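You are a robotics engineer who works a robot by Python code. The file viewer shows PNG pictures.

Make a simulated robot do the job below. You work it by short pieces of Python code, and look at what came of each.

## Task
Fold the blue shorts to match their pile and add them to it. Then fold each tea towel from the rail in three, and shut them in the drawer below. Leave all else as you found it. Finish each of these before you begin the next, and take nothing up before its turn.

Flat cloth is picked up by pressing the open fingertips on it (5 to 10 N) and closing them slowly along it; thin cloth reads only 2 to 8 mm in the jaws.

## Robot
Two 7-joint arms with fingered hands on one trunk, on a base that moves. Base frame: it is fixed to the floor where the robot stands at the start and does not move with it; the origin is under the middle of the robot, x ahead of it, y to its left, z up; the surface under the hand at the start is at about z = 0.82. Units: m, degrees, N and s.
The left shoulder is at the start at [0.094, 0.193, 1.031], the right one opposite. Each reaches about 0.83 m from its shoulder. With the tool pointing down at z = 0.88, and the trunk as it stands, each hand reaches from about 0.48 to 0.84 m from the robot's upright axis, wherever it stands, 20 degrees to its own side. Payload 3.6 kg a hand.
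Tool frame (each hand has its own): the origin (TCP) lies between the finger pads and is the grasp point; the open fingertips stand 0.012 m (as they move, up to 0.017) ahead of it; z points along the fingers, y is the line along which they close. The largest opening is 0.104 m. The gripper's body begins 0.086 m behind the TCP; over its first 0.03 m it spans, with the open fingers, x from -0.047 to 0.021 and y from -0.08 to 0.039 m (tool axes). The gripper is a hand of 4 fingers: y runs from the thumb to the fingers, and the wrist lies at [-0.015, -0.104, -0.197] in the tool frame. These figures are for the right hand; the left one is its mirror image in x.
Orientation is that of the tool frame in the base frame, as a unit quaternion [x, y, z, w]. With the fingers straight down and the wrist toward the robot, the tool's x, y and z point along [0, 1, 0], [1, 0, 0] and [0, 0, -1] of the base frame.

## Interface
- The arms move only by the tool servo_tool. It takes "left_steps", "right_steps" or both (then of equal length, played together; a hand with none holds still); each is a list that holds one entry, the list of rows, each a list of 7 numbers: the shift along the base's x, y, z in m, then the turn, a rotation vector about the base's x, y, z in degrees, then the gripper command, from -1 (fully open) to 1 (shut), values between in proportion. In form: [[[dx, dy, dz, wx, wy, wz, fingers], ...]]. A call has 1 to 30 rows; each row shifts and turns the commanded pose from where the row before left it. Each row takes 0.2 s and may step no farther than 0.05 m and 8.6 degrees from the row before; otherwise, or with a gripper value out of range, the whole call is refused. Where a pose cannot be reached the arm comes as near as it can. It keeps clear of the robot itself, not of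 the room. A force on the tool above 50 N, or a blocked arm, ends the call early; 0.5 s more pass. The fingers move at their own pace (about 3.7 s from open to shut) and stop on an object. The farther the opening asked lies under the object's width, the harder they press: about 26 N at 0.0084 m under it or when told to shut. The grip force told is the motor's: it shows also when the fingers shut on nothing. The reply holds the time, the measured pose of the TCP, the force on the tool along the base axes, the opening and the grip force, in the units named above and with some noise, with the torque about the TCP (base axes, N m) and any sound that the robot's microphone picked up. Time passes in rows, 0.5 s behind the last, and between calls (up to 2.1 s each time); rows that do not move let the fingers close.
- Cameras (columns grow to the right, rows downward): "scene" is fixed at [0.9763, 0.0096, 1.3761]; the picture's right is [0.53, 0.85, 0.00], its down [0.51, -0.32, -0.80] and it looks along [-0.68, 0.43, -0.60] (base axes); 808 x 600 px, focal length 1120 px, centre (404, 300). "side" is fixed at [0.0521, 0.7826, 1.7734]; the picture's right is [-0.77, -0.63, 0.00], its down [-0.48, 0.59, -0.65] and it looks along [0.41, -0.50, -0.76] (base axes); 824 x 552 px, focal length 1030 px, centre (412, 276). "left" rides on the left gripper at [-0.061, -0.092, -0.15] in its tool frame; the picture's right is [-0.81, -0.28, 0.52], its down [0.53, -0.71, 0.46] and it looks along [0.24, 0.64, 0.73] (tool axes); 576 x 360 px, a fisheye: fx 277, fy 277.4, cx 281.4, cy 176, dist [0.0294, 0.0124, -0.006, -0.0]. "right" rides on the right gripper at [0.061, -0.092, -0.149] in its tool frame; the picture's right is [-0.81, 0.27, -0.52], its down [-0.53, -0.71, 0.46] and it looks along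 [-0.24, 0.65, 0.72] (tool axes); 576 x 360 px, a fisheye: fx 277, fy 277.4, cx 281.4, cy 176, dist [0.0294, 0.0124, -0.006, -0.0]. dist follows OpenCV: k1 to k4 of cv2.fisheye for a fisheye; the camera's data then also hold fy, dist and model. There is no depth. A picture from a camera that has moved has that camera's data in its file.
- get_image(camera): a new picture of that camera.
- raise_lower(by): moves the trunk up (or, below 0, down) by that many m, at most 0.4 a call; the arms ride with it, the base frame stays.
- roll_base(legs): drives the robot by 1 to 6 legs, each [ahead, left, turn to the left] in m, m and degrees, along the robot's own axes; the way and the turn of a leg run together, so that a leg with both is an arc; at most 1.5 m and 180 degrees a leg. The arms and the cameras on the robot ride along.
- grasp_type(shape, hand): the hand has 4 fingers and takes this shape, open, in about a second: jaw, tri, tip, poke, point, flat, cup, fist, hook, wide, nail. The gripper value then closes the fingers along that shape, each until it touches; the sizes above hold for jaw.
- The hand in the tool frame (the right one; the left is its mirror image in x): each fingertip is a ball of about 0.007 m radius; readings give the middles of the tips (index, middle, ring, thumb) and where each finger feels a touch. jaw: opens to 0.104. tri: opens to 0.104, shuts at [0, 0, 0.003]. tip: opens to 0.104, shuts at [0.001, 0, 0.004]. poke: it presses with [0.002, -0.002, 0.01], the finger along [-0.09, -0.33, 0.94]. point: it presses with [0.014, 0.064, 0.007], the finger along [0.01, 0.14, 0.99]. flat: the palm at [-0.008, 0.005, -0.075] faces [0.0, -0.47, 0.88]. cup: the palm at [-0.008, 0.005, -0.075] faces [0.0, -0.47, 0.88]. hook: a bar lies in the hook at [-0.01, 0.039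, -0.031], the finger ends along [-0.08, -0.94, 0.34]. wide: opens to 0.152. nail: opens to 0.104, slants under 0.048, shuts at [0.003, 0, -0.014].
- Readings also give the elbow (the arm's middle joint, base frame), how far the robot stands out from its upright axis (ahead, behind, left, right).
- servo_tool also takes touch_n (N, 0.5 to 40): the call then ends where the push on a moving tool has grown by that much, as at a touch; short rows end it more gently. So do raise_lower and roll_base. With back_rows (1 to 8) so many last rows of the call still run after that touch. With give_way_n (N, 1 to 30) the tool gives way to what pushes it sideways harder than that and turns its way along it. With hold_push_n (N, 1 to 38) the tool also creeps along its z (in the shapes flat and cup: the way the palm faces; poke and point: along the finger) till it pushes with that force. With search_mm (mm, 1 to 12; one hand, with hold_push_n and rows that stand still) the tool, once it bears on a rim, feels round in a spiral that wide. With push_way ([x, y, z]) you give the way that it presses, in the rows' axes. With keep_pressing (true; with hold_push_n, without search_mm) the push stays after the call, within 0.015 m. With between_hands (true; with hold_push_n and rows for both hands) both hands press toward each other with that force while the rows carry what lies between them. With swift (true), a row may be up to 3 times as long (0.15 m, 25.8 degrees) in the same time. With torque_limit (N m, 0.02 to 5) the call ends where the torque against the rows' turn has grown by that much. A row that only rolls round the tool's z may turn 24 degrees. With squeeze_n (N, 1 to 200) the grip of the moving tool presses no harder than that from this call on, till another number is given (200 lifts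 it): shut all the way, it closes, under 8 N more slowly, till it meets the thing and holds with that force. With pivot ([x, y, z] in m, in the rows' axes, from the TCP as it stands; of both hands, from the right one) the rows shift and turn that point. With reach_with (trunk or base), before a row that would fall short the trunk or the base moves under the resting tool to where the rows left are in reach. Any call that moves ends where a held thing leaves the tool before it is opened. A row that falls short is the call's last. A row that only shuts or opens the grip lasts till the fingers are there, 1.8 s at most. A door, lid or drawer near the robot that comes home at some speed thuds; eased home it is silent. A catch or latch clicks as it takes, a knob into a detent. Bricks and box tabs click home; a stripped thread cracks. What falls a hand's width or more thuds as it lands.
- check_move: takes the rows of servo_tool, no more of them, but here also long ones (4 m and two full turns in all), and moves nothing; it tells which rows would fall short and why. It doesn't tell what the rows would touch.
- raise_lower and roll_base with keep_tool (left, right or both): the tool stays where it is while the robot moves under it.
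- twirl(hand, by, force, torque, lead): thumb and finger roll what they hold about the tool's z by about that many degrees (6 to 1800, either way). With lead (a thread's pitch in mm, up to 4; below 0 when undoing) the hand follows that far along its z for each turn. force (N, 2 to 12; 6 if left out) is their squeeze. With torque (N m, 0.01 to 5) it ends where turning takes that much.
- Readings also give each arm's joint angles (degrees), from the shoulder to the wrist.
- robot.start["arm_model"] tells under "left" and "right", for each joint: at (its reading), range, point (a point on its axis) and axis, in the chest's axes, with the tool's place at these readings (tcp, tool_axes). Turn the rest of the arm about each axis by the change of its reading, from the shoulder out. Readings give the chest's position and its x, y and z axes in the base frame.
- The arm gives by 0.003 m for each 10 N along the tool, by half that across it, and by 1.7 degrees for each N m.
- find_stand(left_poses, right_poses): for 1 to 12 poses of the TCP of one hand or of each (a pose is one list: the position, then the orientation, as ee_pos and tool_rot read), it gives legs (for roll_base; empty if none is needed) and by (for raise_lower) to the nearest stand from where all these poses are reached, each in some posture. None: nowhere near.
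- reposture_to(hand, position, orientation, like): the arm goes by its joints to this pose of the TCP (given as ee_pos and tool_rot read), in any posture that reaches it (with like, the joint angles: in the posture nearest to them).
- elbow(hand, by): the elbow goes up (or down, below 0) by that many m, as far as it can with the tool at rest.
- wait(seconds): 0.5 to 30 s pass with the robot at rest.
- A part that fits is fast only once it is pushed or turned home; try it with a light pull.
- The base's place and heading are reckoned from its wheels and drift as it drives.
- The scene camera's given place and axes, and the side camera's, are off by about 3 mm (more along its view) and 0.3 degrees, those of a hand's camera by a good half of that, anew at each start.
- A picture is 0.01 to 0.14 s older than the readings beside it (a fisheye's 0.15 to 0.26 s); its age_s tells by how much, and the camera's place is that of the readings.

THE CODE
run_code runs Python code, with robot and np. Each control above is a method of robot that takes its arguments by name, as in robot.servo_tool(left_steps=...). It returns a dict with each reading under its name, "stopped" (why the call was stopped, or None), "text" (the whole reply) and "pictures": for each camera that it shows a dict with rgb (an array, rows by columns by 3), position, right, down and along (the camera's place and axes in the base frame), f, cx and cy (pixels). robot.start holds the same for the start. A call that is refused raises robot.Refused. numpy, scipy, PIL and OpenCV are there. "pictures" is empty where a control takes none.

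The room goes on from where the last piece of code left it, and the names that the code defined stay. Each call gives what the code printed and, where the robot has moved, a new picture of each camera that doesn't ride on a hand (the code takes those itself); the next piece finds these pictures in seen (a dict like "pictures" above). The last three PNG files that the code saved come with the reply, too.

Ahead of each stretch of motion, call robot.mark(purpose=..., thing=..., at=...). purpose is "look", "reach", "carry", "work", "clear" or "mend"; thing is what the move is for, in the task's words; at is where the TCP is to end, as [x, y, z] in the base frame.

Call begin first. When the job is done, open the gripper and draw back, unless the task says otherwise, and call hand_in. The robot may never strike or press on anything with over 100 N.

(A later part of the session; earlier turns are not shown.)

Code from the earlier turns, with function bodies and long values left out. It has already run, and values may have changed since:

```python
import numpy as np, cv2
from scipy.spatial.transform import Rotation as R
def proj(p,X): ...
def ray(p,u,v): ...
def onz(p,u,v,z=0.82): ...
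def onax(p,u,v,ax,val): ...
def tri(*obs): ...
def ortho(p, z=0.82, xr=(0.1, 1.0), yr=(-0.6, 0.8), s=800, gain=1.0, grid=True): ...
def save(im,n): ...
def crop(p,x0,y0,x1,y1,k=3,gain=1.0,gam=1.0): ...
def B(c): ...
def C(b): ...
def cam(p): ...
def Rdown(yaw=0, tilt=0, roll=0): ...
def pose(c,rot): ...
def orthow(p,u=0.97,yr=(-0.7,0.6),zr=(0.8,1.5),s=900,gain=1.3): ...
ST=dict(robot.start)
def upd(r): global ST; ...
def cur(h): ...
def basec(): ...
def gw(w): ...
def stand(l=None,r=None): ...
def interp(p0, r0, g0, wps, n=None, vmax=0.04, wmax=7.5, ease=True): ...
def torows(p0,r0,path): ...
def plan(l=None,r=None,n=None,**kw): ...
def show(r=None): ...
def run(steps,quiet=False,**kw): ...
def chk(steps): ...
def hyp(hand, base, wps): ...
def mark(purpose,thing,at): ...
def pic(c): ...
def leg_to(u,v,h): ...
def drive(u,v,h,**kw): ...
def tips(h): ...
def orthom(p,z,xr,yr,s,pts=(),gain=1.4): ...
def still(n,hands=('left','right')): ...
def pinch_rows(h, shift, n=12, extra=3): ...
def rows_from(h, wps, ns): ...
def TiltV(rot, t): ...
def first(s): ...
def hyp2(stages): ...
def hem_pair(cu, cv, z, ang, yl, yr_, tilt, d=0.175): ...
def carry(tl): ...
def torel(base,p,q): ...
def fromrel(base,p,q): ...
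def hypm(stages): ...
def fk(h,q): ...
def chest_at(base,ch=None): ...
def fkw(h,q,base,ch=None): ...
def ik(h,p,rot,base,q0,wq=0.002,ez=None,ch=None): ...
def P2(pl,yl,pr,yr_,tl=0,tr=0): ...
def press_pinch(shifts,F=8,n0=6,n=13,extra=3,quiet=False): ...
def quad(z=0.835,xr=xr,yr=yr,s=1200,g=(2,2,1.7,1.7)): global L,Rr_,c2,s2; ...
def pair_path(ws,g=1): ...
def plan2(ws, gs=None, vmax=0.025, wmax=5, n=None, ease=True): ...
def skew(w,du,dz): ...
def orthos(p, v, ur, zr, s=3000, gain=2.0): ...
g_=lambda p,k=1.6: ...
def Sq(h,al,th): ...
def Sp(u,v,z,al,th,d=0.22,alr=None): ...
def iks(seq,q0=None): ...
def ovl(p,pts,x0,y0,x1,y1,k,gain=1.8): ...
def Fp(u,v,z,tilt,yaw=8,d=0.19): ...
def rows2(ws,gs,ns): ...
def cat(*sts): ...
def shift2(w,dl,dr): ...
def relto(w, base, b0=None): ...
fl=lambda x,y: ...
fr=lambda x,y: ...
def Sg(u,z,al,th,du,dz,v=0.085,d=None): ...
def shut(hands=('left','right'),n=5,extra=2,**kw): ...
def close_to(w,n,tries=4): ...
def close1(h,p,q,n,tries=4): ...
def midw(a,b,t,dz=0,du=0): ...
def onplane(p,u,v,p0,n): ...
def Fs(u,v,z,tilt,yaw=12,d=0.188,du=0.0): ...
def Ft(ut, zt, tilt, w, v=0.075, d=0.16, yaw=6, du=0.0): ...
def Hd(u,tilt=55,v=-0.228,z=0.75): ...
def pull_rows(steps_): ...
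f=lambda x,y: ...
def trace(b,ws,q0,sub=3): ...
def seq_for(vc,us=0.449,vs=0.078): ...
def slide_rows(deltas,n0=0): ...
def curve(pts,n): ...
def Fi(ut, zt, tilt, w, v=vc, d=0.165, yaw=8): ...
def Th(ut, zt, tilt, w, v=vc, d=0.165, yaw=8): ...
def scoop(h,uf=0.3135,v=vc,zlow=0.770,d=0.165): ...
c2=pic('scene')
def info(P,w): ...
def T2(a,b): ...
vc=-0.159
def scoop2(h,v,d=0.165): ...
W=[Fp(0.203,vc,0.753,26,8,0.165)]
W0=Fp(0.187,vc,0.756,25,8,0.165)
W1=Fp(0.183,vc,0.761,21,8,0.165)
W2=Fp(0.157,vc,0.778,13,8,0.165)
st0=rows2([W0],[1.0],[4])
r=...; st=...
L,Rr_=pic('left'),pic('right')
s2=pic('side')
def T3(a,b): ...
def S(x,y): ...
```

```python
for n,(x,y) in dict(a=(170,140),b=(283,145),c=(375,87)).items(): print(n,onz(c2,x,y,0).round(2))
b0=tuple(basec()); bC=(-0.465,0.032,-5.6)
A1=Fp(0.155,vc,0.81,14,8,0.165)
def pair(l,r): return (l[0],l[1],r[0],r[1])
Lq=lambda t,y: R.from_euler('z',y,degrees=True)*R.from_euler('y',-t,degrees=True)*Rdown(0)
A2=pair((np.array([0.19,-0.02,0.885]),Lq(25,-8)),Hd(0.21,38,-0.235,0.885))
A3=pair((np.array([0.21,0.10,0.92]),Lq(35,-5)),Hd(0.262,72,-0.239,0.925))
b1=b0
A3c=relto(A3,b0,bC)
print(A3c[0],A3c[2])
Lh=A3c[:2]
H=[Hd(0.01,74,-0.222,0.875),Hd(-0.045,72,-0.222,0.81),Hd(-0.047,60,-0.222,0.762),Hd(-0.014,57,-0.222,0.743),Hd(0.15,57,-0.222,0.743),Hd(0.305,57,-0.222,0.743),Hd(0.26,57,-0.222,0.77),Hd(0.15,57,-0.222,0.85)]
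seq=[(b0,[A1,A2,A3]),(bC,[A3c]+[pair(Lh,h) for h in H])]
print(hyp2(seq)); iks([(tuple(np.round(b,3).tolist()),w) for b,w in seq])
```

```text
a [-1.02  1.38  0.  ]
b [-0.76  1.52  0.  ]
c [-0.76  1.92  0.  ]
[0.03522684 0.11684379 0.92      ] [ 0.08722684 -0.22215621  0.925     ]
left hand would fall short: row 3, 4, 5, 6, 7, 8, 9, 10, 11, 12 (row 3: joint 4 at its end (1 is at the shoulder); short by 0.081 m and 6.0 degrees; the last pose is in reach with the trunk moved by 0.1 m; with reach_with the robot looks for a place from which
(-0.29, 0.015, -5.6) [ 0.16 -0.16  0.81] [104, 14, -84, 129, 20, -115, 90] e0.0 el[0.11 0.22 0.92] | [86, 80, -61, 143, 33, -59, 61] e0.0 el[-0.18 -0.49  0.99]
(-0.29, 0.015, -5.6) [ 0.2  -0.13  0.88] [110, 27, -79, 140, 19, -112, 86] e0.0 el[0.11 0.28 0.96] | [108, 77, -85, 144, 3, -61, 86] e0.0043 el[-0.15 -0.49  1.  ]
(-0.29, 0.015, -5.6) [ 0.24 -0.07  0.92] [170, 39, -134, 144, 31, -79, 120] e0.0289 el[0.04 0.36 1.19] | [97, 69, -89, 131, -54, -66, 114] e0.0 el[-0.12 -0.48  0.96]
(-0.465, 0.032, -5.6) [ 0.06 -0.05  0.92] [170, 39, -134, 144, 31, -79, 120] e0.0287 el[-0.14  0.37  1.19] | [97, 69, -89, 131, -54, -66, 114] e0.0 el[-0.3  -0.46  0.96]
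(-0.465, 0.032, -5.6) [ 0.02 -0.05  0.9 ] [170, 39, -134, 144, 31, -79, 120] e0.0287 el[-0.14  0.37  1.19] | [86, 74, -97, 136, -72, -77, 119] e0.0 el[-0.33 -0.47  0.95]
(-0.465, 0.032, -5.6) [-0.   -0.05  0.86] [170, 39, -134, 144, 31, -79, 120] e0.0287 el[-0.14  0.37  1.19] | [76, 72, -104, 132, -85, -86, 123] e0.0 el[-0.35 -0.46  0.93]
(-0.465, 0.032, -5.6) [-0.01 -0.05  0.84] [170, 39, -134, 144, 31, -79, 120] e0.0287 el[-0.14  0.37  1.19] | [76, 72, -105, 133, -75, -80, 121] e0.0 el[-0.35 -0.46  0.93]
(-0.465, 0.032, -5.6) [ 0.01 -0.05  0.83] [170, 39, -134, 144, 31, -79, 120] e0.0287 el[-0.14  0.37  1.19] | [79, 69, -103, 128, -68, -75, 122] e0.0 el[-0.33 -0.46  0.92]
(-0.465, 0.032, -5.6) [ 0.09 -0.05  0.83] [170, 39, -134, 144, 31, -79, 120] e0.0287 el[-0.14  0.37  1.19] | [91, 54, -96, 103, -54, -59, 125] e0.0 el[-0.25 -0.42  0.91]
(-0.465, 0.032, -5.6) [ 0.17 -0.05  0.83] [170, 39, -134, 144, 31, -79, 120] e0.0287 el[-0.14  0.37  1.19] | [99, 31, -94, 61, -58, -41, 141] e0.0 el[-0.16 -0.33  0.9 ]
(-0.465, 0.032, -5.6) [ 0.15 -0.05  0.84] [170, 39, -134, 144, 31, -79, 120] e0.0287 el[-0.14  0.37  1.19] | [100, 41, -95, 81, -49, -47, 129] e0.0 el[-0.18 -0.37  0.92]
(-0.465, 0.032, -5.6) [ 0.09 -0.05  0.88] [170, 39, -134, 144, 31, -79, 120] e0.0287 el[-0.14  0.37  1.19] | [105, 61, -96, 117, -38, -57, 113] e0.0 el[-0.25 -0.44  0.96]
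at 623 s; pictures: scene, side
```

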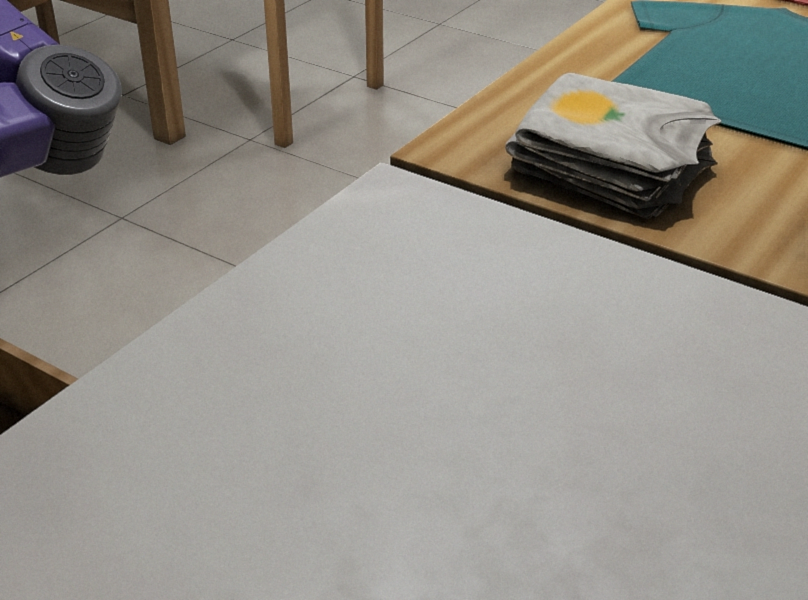

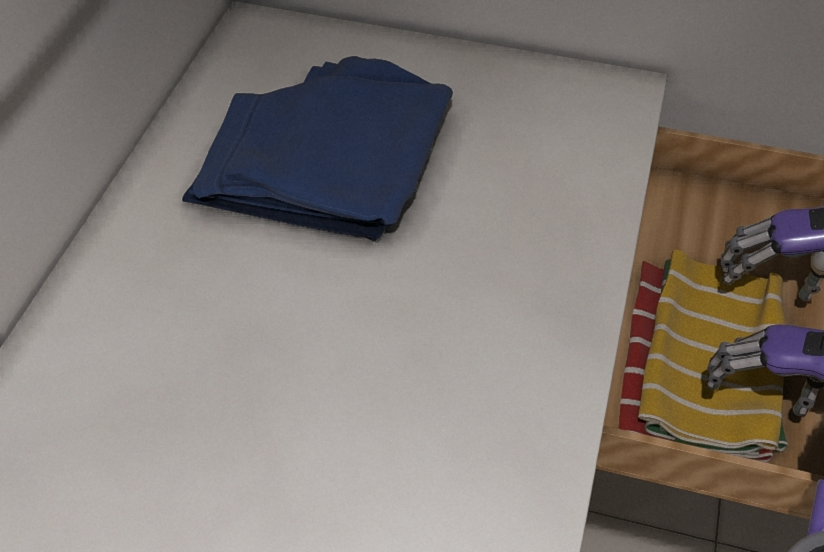

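```python
bC=(-0.45,0.031,-5.6)
A1=Fp(0.166,vc,0.815,14,8,0.165)
A2=pair((np.array([0.225,-0.02,0.88]),Lq(16,-6)),Hd(0.235,36,-0.238,0.885))
A3=pair((np.array([0.285,0.11,0.915]),Lq(18,-4)),Hd(0.262,70,-0.238,0.92))
A3c=relto(A3,b0,bC); Lh=A3c[:2]; print(A3c[0],A3c[2])
H=[Hd(0.02,73,-0.222,0.875),Hd(-0.04,72,-0.222,0.81),Hd(-0.045,60,-0.222,0.762),Hd(-0.014,57,-0.222,0.743),Hd(0.15,57,-0.222,0.743),Hd(0.305,57,-0.222,0.743),Hd(0.26,57,-0.222,0.77),Hd(0.15,57,-0.222,0.85)]
seq=[(b0,[A1,A2,A3]),(bC,[A3c]+[pair(Lh,h) for h in H])]
print(hyp2(seq)); iks([(tuple(np.round(b,3).tolist()),w) for b,w in seq])
print([(j['range']) for j in robot.start['arm_model']['right']['joints']] if 'joints' in robot.start['arm_model']['right'] else robot.start['arm_model']['right'].keys())
```

```text
[0.12522684 0.12584379 0.915     ] [ 0.10222684 -0.22215621  0.92      ]
every row is in reach
(-0.29, 0.015, -5.6) [ 0.17 -0.16  0.82] [102, 14, -80, 128, 19, -114, 85] e0.0 el[0.11 0.22 0.91] | [87, 78, -60, 141, 36, -60, 59] e0.0 el[-0.17 -0.49  0.99]
(-0.29, 0.015, -5.6) [ 0.23 -0.13  0.88] [107, 26, -69, 129, 27, -109, 78] e0.0 el[0.11 0.28 0.94] | [84, 71, -55, 140, 10, -62, 74] e0.0 el[-0.14 -0.48  0.96]
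(-0.29, 0.015, -5.6) [ 0.27 -0.06  0.92] [106, 50, -58, 129, 37, -92, 66] e0.0 el[0.06 0.4  0.97] | [70, 67, -58, 132, -51, -57, 105] e0.0 el[-0.15 -0.47  0.92]
(-0.45, 0.031, -5.6) [ 0.11 -0.05  0.92] [106, 50, -58, 129, 37, -92, 66] e0.0 el[-0.1   0.41  0.97] | [70, 67, -58, 132, -51, -57, 105] e0.0 el[-0.31 -0.45  0.92]
(-0.45, 0.031, -5.6) [ 0.07 -0.05  0.9 ] [106, 50, -58, 129, 37, -92, 66] e0.0 el[-0.1   0.41  0.97] | [57, 73, -66, 137, -74, -69, 116] e0.0 el[-0.35 -0.46  0.93]
(-0.45, 0.031, -5.6) [ 0.04 -0.05  0.86] [106, 50, -58, 129, 37, -92, 66] e0.0 el[-0.1   0.41  0.97] | [47, 73, -74, 133, -89, -78, 122] e0.0 el[-0.37 -0.46  0.92]
(-0.45, 0.031, -5.6) [ 0.04 -0.05  0.84] [106, 50, -58, 129, 37, -92, 66] e0.0 el[-0.1   0.41  0.97] | [46, 73, -75, 134, -80, -73, 119] e0.0 el[-0.38 -0.46  0.92]
(-0.45, 0.031, -5.6) [ 0.06 -0.05  0.83] [106, 50, -58, 129, 37, -92, 66] e0.0 el[-0.1   0.41  0.97] | [50, 70, -73, 130, -73, -68, 118] e0.0 el[-0.36 -0.46  0.9 ]
(-0.45, 0.031, -5.6) [ 0.14 -0.05  0.83] [106, 50, -58, 129, 37, -92, 66] e0.0 el[-0.1   0.41  0.97] | [69, 54, -69, 106, -59, -50, 116] e0.0 el[-0.28 -0.42  0.86]
(-0.45, 0.031, -5.6) [ 0.22 -0.05  0.83] [106, 50, -58, 129, 37, -92, 66] e0.0 el[-0.1   0.41  0.97] | [86, 32, -70, 66, -66, -33, 129] e0.0 el[-0.17 -0.33  0.86]
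(-0.45, 0.031, -5.6) [ 0.19 -0.05  0.84] [106, 50, -58, 129, 37, -92, 66] e0.0 el[-0.1   0.41  0.97] | [84, 42, -71, 85, -53, -39, 117] e0.0 el[-0.2  -0.38  0.87]
(-0.45, 0.031, -5.6) [ 0.14 -0.05  0.88] [106, 50, -58, 129, 37, -92, 66] e0.0 el[-0.1   0.41  0.97] | [84, 62, -72, 120, -38, -53, 103] e0.0 el[-0.27 -0.44  0.92]
dict_keys(['at', 'range', 'point', 'axis', 'slides', 'tcp', 'tool_axes'])
at 623 s; pictures: scene, side
```

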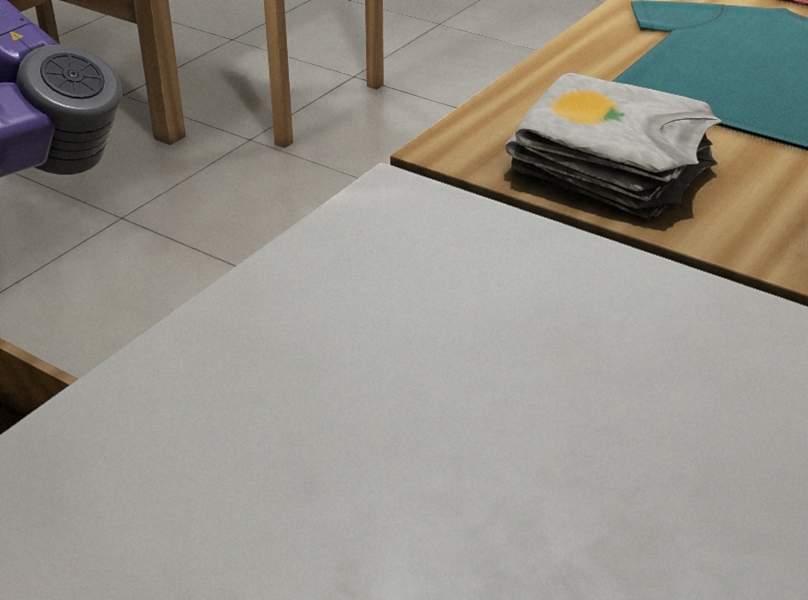

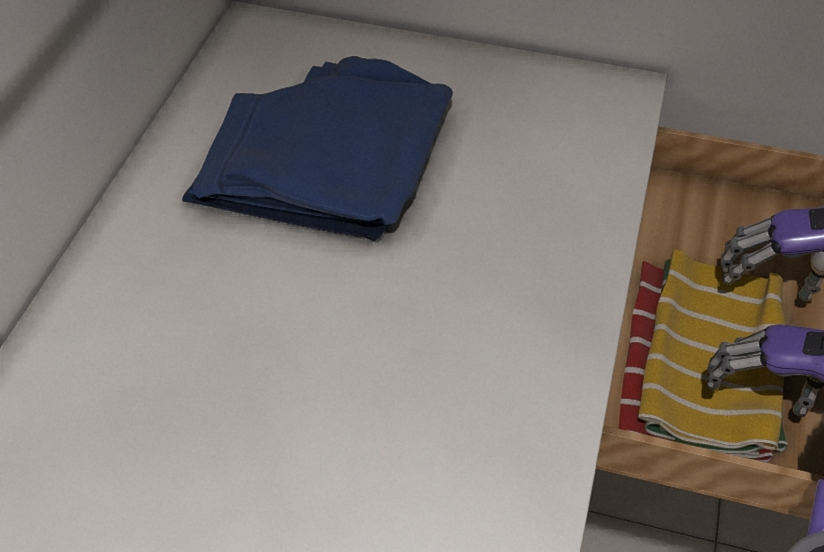

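```python
st=plan(l=[(w[0],w[1],g) for w,g in zip((A1,A2,A3),(gw(0.09),gw(0.095),-1))],r=[(w[2],w[3],g) for w,g in zip((A1,A2,A3),(gw(0.09),gw(0.075),gw(0.05)))],vmax=0.025,wmax=5.5)
print(len(st['left_steps'][0]))
if chk(st).startswith('every'):
    mark('clear','yellow tea towel',A3[2])
    r=run(st)
    if not r['stopped']:
        s2a=pic('side'); L,Rr_=pic('left'),pic('right')
        save(crop(s2a,590,200,824,500,4,1.3),'z2.png')
        mark('reach','drawer handle',[-0.014,-0.222,0.743])
        r=drive(*bC)
        L,Rr_=pic('left'),pic('right'); s2=pic('side')
        save(np.hstack([crop(L,0,0,576,360,1.5,1.5),crop(Rr_,0,0,576,360,1.5,1.8)]),'hands.png')
```

```text
17
check: every row is in reach
left fingertips at the last pose, as now bent (base frame): [[0.265, 0.228, 0.927], [0.259, 0.244, 0.927], [0.253, 0.26, 0.931], [0.169, 0.2, 0.896]]
right fingertips at the last pose, as now bent (base frame): [[0.354, -0.096, 0.967], [0.36, -0.112, 0.967], [0.365, -0.129, 0.968], [0.322, -0.117, 0.869]]
   left joints allow a turn about the tool's z of [230.0, -100.0]
   right joints allow a turn about the tool's z of [150.0, -70.0]
left [0.2843 0.1101 0.915 ] y [ 0.95 -0.07  0.3 ] z [ 0.3  -0.02 -0.95] F [-0.5  0.   0.2] w 0.1003 gf 0.1 q [106.7, 49.5, -59.3, 127.7, 37.2, -90.8, 65.8] elb [0.05 0.4  0.97]
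right [ 0.2616 -0.2378  0.9198] y [ 0.35 -0.    0.94] z [ 0.94  0.   -0.35] F [ 2.3  0.5 -0.8] w 0.0502 gf 0.0 q [69.5, 66.3, -57.6, 130.4, -51.4, -55.7, 105.7] elb [-0.15 -0.47  0.92]
base [-0.29   0.015 -5.6  ] chest [-0.217  0.01   1.046] t 627.0
left [0.1271 0.1248 0.9158] y [ 0.95 -0.07  0.31] z [ 0.3  -0.02 -0.95] F [-0.6 -0.5  0.1] w 0.1003 gf 0.0 q [106.7, 49.3, -59.3, 127.8, 36.7, -91.2, 66.1] elb [-0.1   0.41  0.97]
right [ 0.1048 -0.2226  0.9206] y [ 0.34 -0.    0.94] z [ 0.94  0.   -0.34] F [ 2.4  0.4 -0.9] w 0.0502 gf 0.1 q [69.4, 66.1, -57.6, 130.2, -52.1, -55.7, 105.9] elb [-0.31 -0.45  0.92]
base [-0.449  0.029 -5.6  ] chest [-0.374  0.025  1.046] t 628.7
at 629 s; pictures: scene, side, z2.png, hands.png
```

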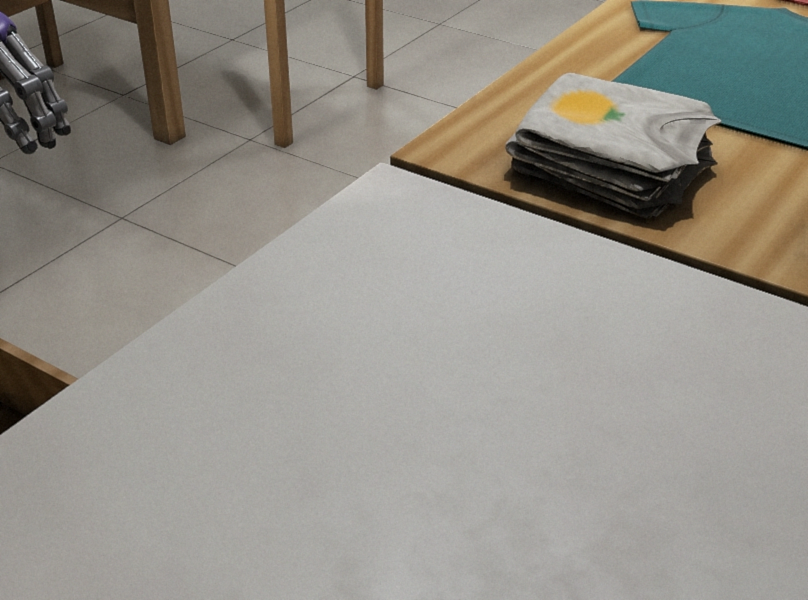

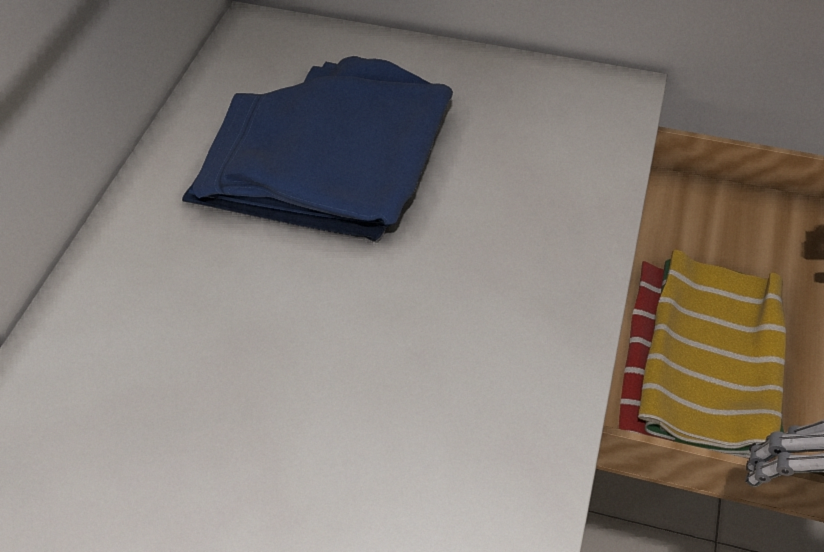

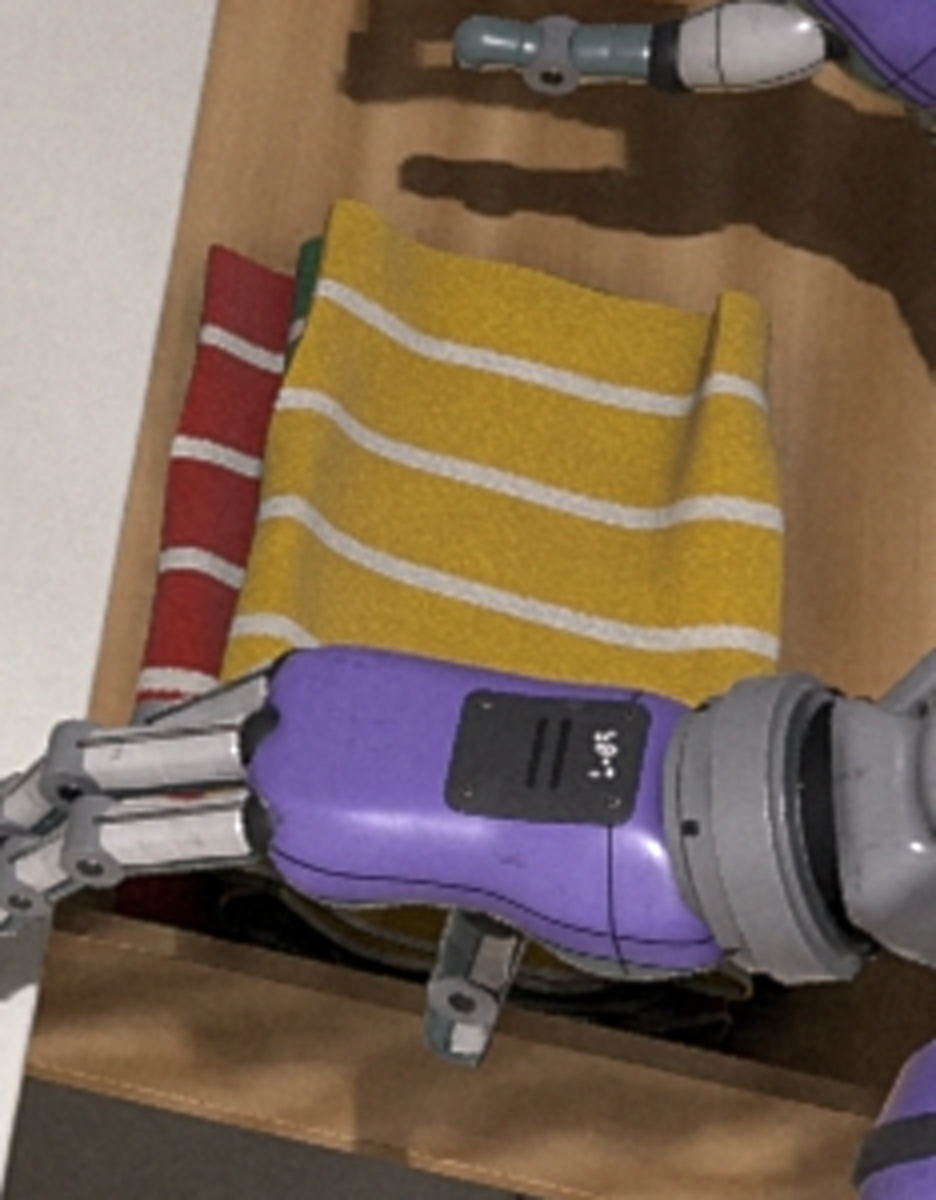

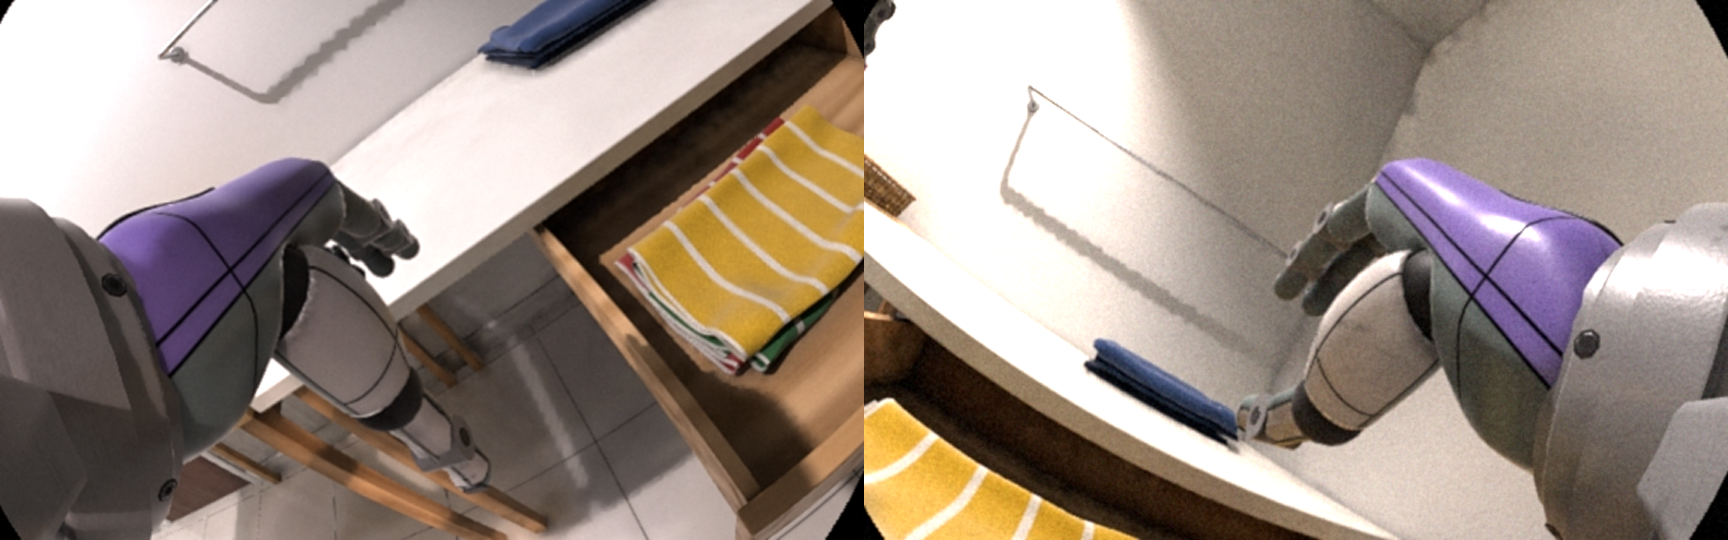

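```python
print('front panel',[onz(L,x/1.5,y/1.5,0.792).round(3) for x,y in((737,508),(750,535),(850,425),(860,452))])
H=[Hd(0.02,73,-0.222,0.88),Hd(-0.042,72,-0.222,0.815),Hd(-0.052,61,-0.222,0.767)]
st=plan(r=[(p,q,g) for (p,q),g in zip(H,(gw(0.045),gw(0.04),gw(0.04)))],vmax=0.022,wmax=4)
print(len(st['right_steps'][0]))
if chk(st).startswith('every'):
    mark('reach','drawer handle',[-0.014,-0.222,0.743])
    r=run(st)
    L,Rr_=pic('left'),pic('right'); s2=pic('side')
    save(crop(Rr_,0,0,576,360,2.5,1.5),'hands.png')
```

```text
front panel [array([0.028, 0.045, 0.792]), array([0.013, 0.047, 0.792]), array([ 0.024, -0.027,  0.792]), array([ 0.01 , -0.022,  0.792])]
16
check: every row is in reach
right fingertips at the last pose, as now bent (base frame): [[0.058, -0.21, 0.792], [0.065, -0.226, 0.792], [0.069, -0.243, 0.795], [0.031, -0.229, 0.736]]
   right joints allow a turn about the tool's z of [80.0, -90.0]
left [0.127  0.1249 0.9156] y [ 0.95 -0.07  0.31] z [ 0.3  -0.02 -0.95] F [-0.5 -0.6  0. ] w 0.1003 gf 0.1 q [106.7, 49.3, -59.4, 127.8, 36.7, -91.2, 66.1] elb [-0.1   0.41  0.97]
right [-0.0508 -0.2221  0.7666] y [ 0.48 -0.    0.87] z [ 0.87  0.   -0.48] F [ 2.1  0.4 -0.9] w 0.0418 gf 0.1 q [42.7, 73.4, -72.2, 133.6, -81.7, -73.0, 120.4] elb [-0.38 -0.46  0.92]
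base [-0.45  0.03 -5.6 ] chest [-0.374  0.025  1.046] t 632.9
at 633 s; pictures: scene, side, hands.png
```

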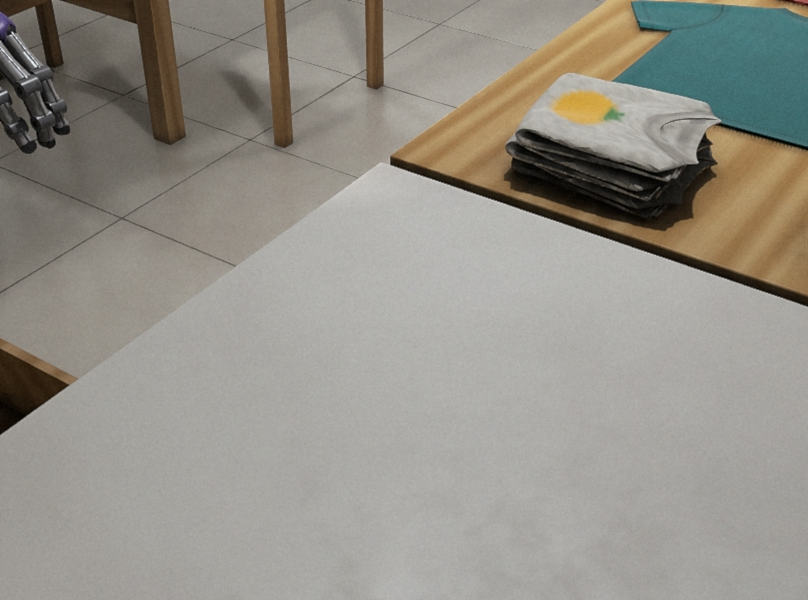

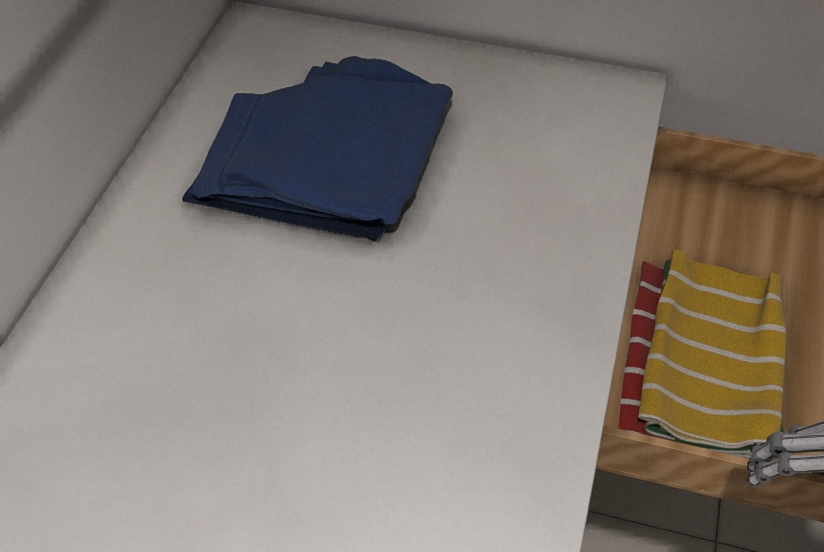

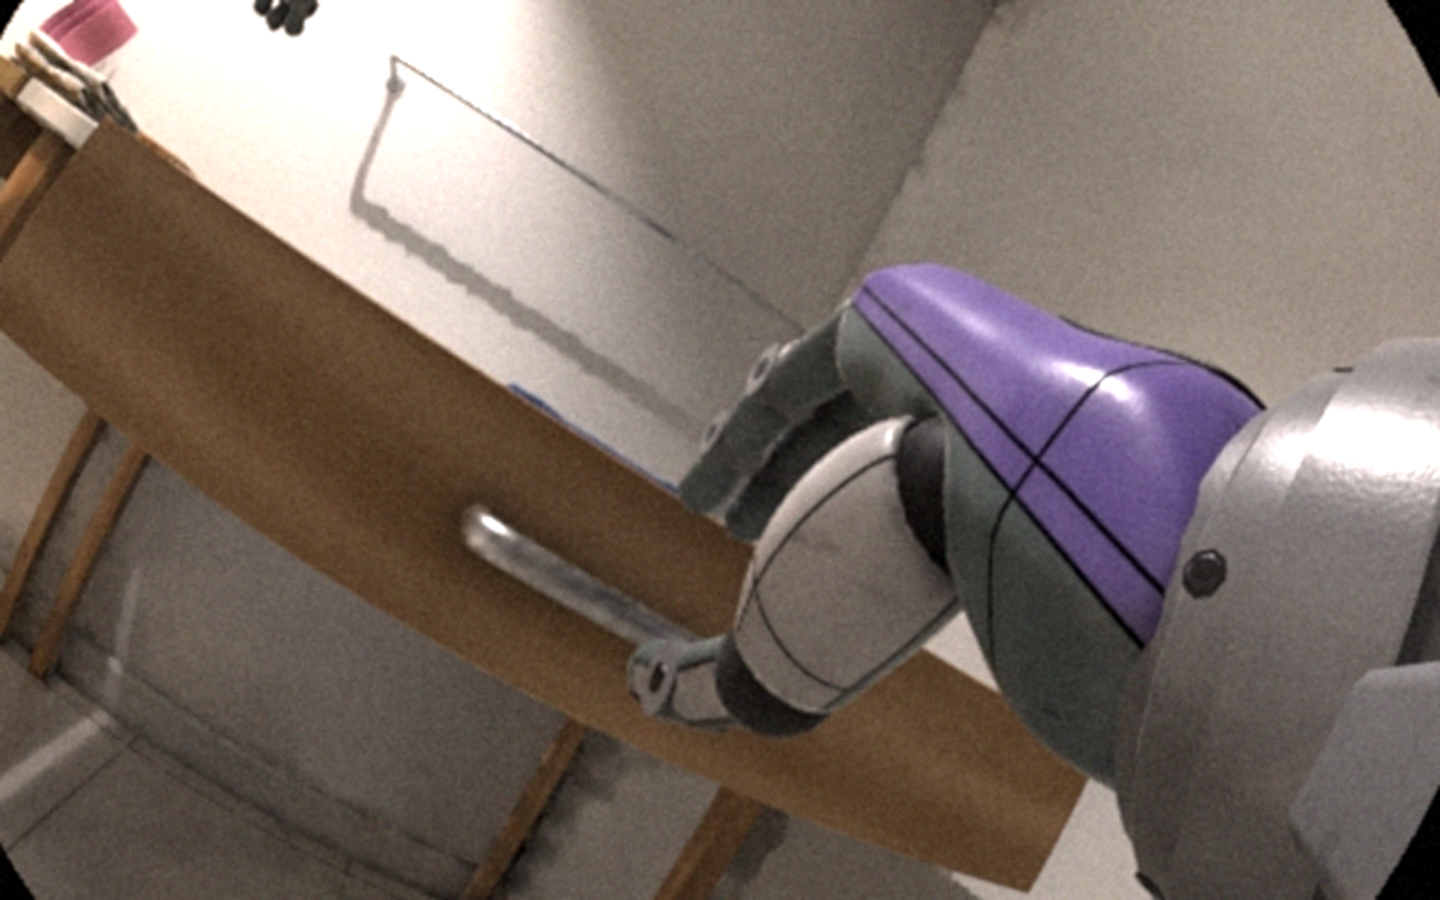

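```python
save(crop(L,456,260,576,360,8,1.6),'z.png')
print(tri((L,750/1.5,535/1.5),(Rr_,107/2.5,120/2.5)))
for u in(0.011,0.015,0.019):
    print(u,[onax(Rr_,x/2.5,y/2.5,0,u).round(4) for x,y in((107,120),(1088,778),(1030,890))],[onax(Rr_,x/2.5,y/2.5,0,u-0.037).round(4) for x,y in((485,530),(640,625))])
```

```text
(array([0.0137, 0.0455, 0.7897]), [[0.7, -2.1], [-1.3, -0.8]])
0.011 [array([0.011 , 0.0412, 0.7895]), array([ 0.011 , -0.5014,  0.7715]), array([ 0.011 , -0.5019,  0.7032])] [array([-0.026 , -0.1698,  0.7467]), array([-0.026 , -0.224 ,  0.7452])]
0.015 [array([0.015 , 0.0446, 0.79  ]), array([ 0.015 , -0.5071,  0.7717]), array([ 0.015 , -0.5076,  0.7023])] [array([-0.022 , -0.17  ,  0.7465]), array([-0.022 , -0.2252,  0.7449])]
0.019 [array([0.019 , 0.048 , 0.7905]), array([ 0.019 , -0.5128,  0.7719]), array([ 0.019 , -0.5134,  0.7014])] [array([-0.018 , -0.1702,  0.7462]), array([-0.018 , -0.2265,  0.7446])]
at 633 s; pictures: z.png
```

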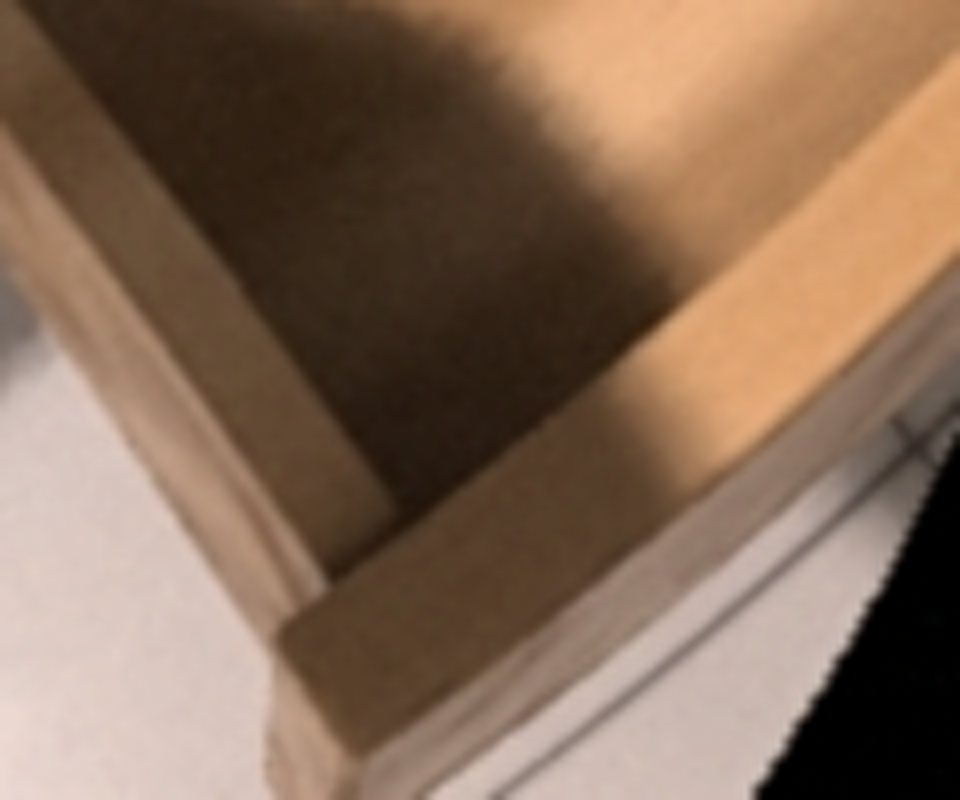

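```python
p,q=Hd(-0.020,57,-0.222,0.743)
mark('reach','drawer handle',p)
r=run({'right_steps':rows_from('right',[(p,q,gw(0.036))],[5])},quiet=True)
if not r['stopped']:
    r=close1('right',p,q,6); show(r); print(tips('right').round(4)); print({k:ST[k] for k in ST if 'touch' in k})
```

```text
0 None 0.0094 26.2
   left_mean force [-0.29, -0.83, -0.03]
   right_mean force [5.22, 4.22, -2.48]
   right_touch [[0.0042, 0.0086, -0.0025], [-0.0101, 0.0063, -0.0017], [-0.0268, 0.008, -0.0028], [0.0012, -0.0023, -0.0039]]
   right joints allow a turn about the tool's z of [160.0, -80.0]
left [0.1276 0.1247 0.9152] y [ 0.95 -0.07  0.31] z [ 0.3  -0.02 -0.95] F [-0.6 -0.6  0. ] w 0.1003 gf 0.1 q [106.7, 49.3, -59.4, 127.8, 36.7, -91.2, 66.1] elb [-0.1   0.41  0.97]
right [-0.018  -0.2221  0.7391] y [0.55 0.   0.83] z [ 0.83  0.   -0.55] F [ 6.7  1.3 -3.8] w 0.0094 gf 26.2 q [46.1, 69.5, -69.9, 128.7, -74.2, -66.4, 118.6] elb [-0.37 -0.45  0.9 ]
base [-0.45  0.03 -5.6 ] chest [-0.374  0.025  1.046] t 637.7
[[-0.0112 -0.2165  0.746 ]
 [-0.0106 -0.2326  0.746 ]
 [-0.0116 -0.2495  0.7502]
 [-0.0196 -0.2211  0.7349]]
{'left_touch': [[-0.0063, 0.014, 0.0124], None, None, None], 'right_touch': [[0.0042, 0.0086, -0.0025], [-0.0101, 0.0063, -0.0017], [-0.0268, 0.008, -0.0028], [0.0012, -0.0023, -0.0039]]}
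at 638 s; pictures: scene, side
```

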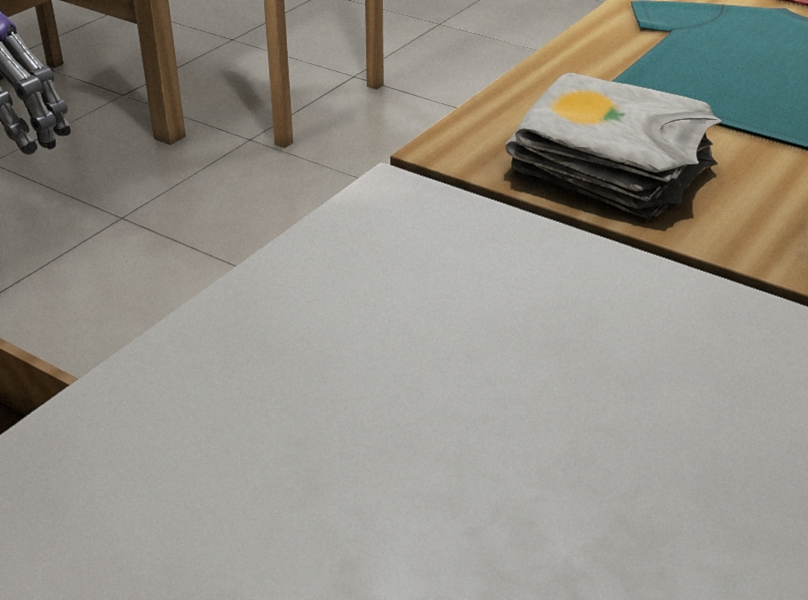

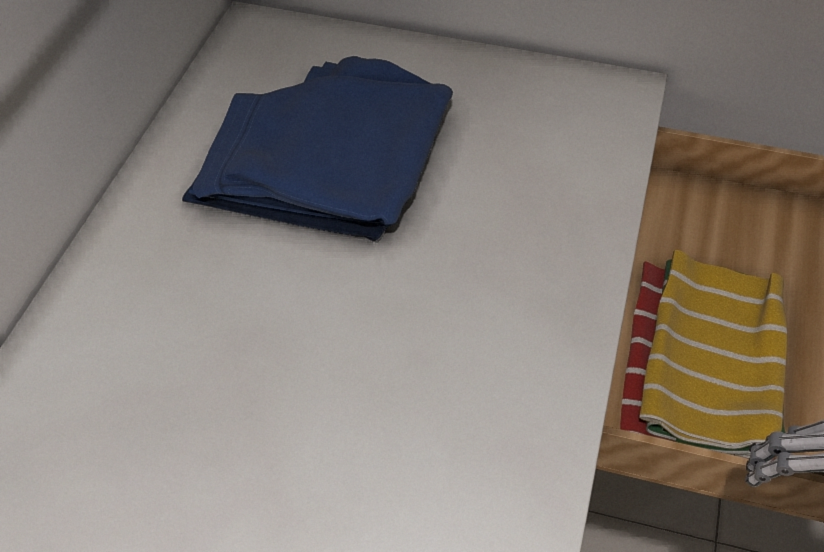

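```python
d=curve([(0,0),(0.292,0)],22)
st=pull_rows([-x[0] for x in d])
if chk(st).startswith('every'):
    mark('work','drawer',[0.298,-0.222,0.741])
    r=run(st,give_way_n=8)
    print(r['text'][-400:])
    Rr_=pic('right'); save(crop(Rr_,0,0,576,360,2,1.5),'hands.png')
```

```text
check: every row is in reach
right fingertips at the last pose, as now bent (base frame): [[0.343, -0.084, 0.749], [0.349, -0.098, 0.75], [0.355, -0.114, 0.753], [0.336, -0.092, 0.738]]
STOPPED: stopped in row 5 (right hand): the held thing left the tool; the commanded pose is now the measured one
   right_touch [[0.0105, 0.0095, -0.0125], None, [-0.0277, 0.0088, -0.0089], [0.0002, -0.0006, -0.0078]]
   right joints allow a turn about the tool's z of [170.0, -270.0]
   stopped in row 5 (right hand) the held thing left the tool; the commanded pose is now the measured one
left [0.1273 0.1244 0.9155] y [ 0.95 -0.07  0.31] z [ 0.3  -0.02 -0.95] F [-0.6 -0.5  0. ] w 0.1003 gf 0.0 q [106.7, 49.3, -59.4, 127.8, 36.7, -91.2, 66.1] elb [-0.1   0.41  0.97]
right [ 0.0039 -0.2223  0.7347] y [0.55 0.   0.84] z [ 0.84 -0.   -0.55] F [ 4.8 -1.2 -4.2] w 0.0041 gf 25.9 q [47.6, 66.8, -67.8, 125.5, -72.2, -63.5, 118.3] elb [-0.36 -0.45  0.89]
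base [-0.45  0.03 -5.6 ] chest [-0.374  0.024  1.046] t 639.0
the tool's z of: [170.0, -270.0]
trunk travel left (down, up): [-0.262, 0.275]
robot x, y, heading: [-0.4231, -0.1556, 18.4]
stands out: [0.64, 0.29, 0.48, 0.54]
chest position: [-0.3515, -0.1298, 1.0457]
chest axes: [[0.7657, 0.255, -0.5905], [-0.3157, 0.9489, 0.0004], [0.5604, 0.1861, 0.8071]]
stopped in row 5 (right hand): the held thing left the tool; the commanded pose is now the measured one
at 639 s; pictures: scene, side, hands.png
```

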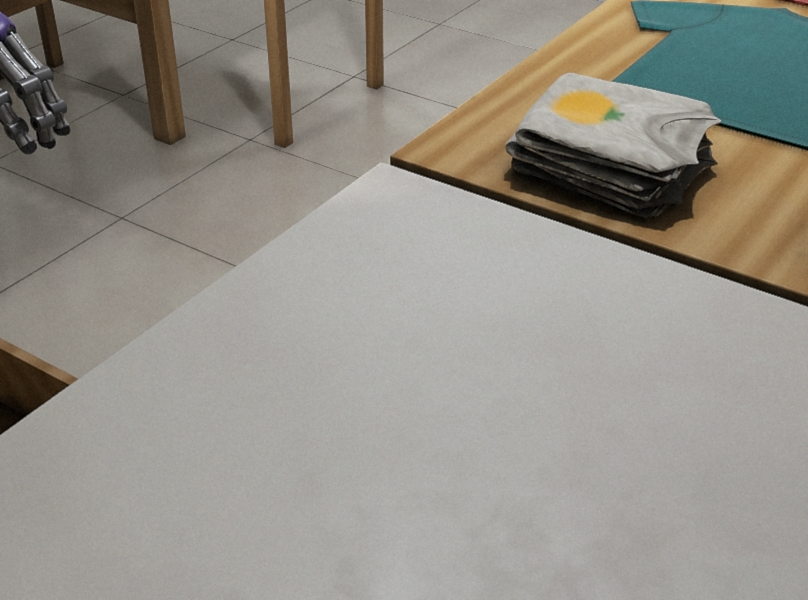

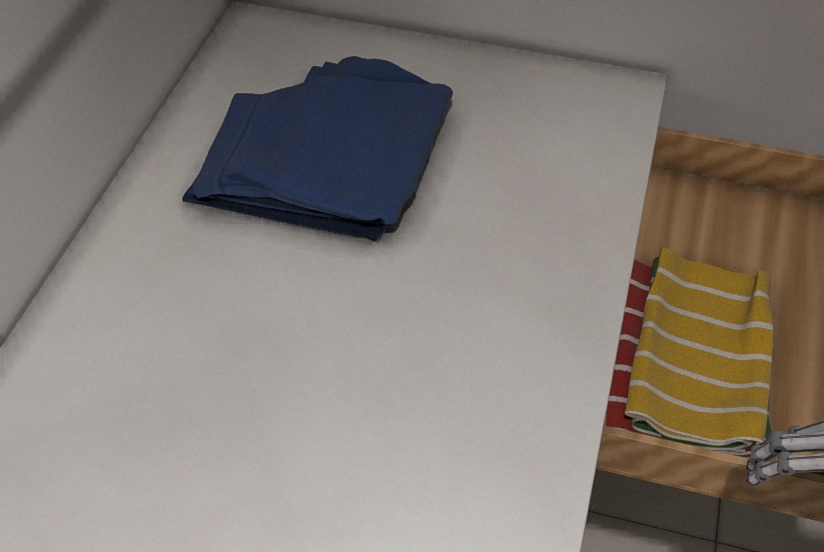

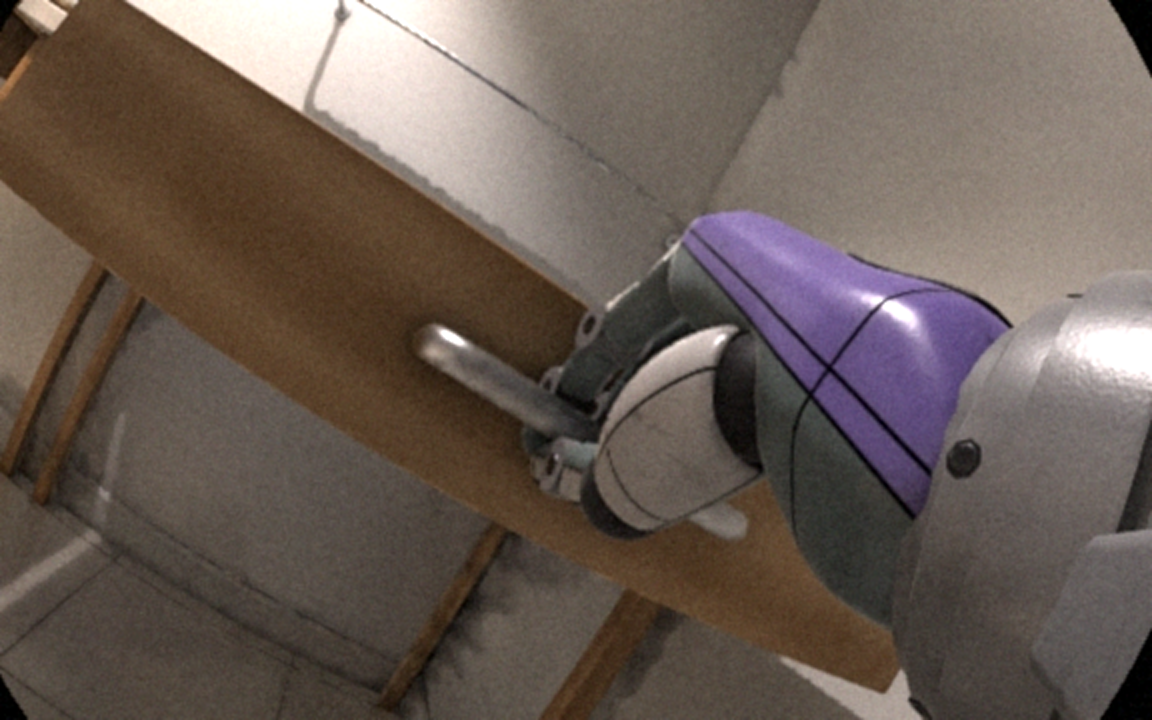

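```python
print([onax(Rr_,x/2,y/2,0,0.026).round(4) for x,y in((886,692),)],[onax(Rr_,x/2,y/2,0,-0.011).round(4) for x,y in((435,342),(735,524))])
d=curve([(0,0),(0.275,0)],22)
st=pull_rows([-x[0] for x in d])
if chk(st).startswith('every'):
    mark('work','drawer',[0.305,-0.222,0.735])
    r=run(st)
    Rr_=pic('right'); L=pic('left'); save(crop(Rr_,0,0,576,360,2,1.5),'hands.png'); save(crop(L,0,0,576,360,2,1.5),'l.png')
```

```text
[array([ 0.026 , -0.5019,  0.7016])] [array([-0.011 , -0.1675,  0.7452]), array([-0.011 , -0.2895,  0.7454])]
check: every row is in reach
right fingertips at the last pose, as now bent (base frame): [[0.343, -0.08, 0.74], [0.35, -0.099, 0.74], [0.357, -0.114, 0.744], [0.342, -0.091, 0.736]]
STOPPED: stopped in row 4 (right hand): the held thing left the tool; the commanded pose is now the measured one
   right_touch [None, None, None, [0.0003, -0.0027, -0.0189]]
   right joints allow a turn about the tool's z of [180.0, -80.0]
   stopped in row 4 (right hand) the held thing left the tool; the commanded pose is now the measured one
left [0.1271 0.1247 0.9155] y [ 0.95 -0.07  0.31] z [ 0.3  -0.02 -0.95] F [-0.4 -0.2  0. ] w 0.1003 gf 0.1 q [106.7, 49.3, -59.4, 127.8, 36.7, -91.2, 66.1] elb [-0.1   0.41  0.97]
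right [ 0.0373 -0.2212  0.7329] y [0.55 0.   0.84] z [ 0.84  0.   -0.55] F [-0.2  0.8 -7.5] w 0.0024 gf 25.6 q [50.8, 63.3, -65.5, 121.1, -69.2, -59.0, 117.5] elb [-0.35 -0.44  0.88]
base [-0.45  0.03 -5.6 ] chest [-0.374  0.025  1.046] t 640.7
at 641 s; pictures: scene, side, hands.png, l.png
```

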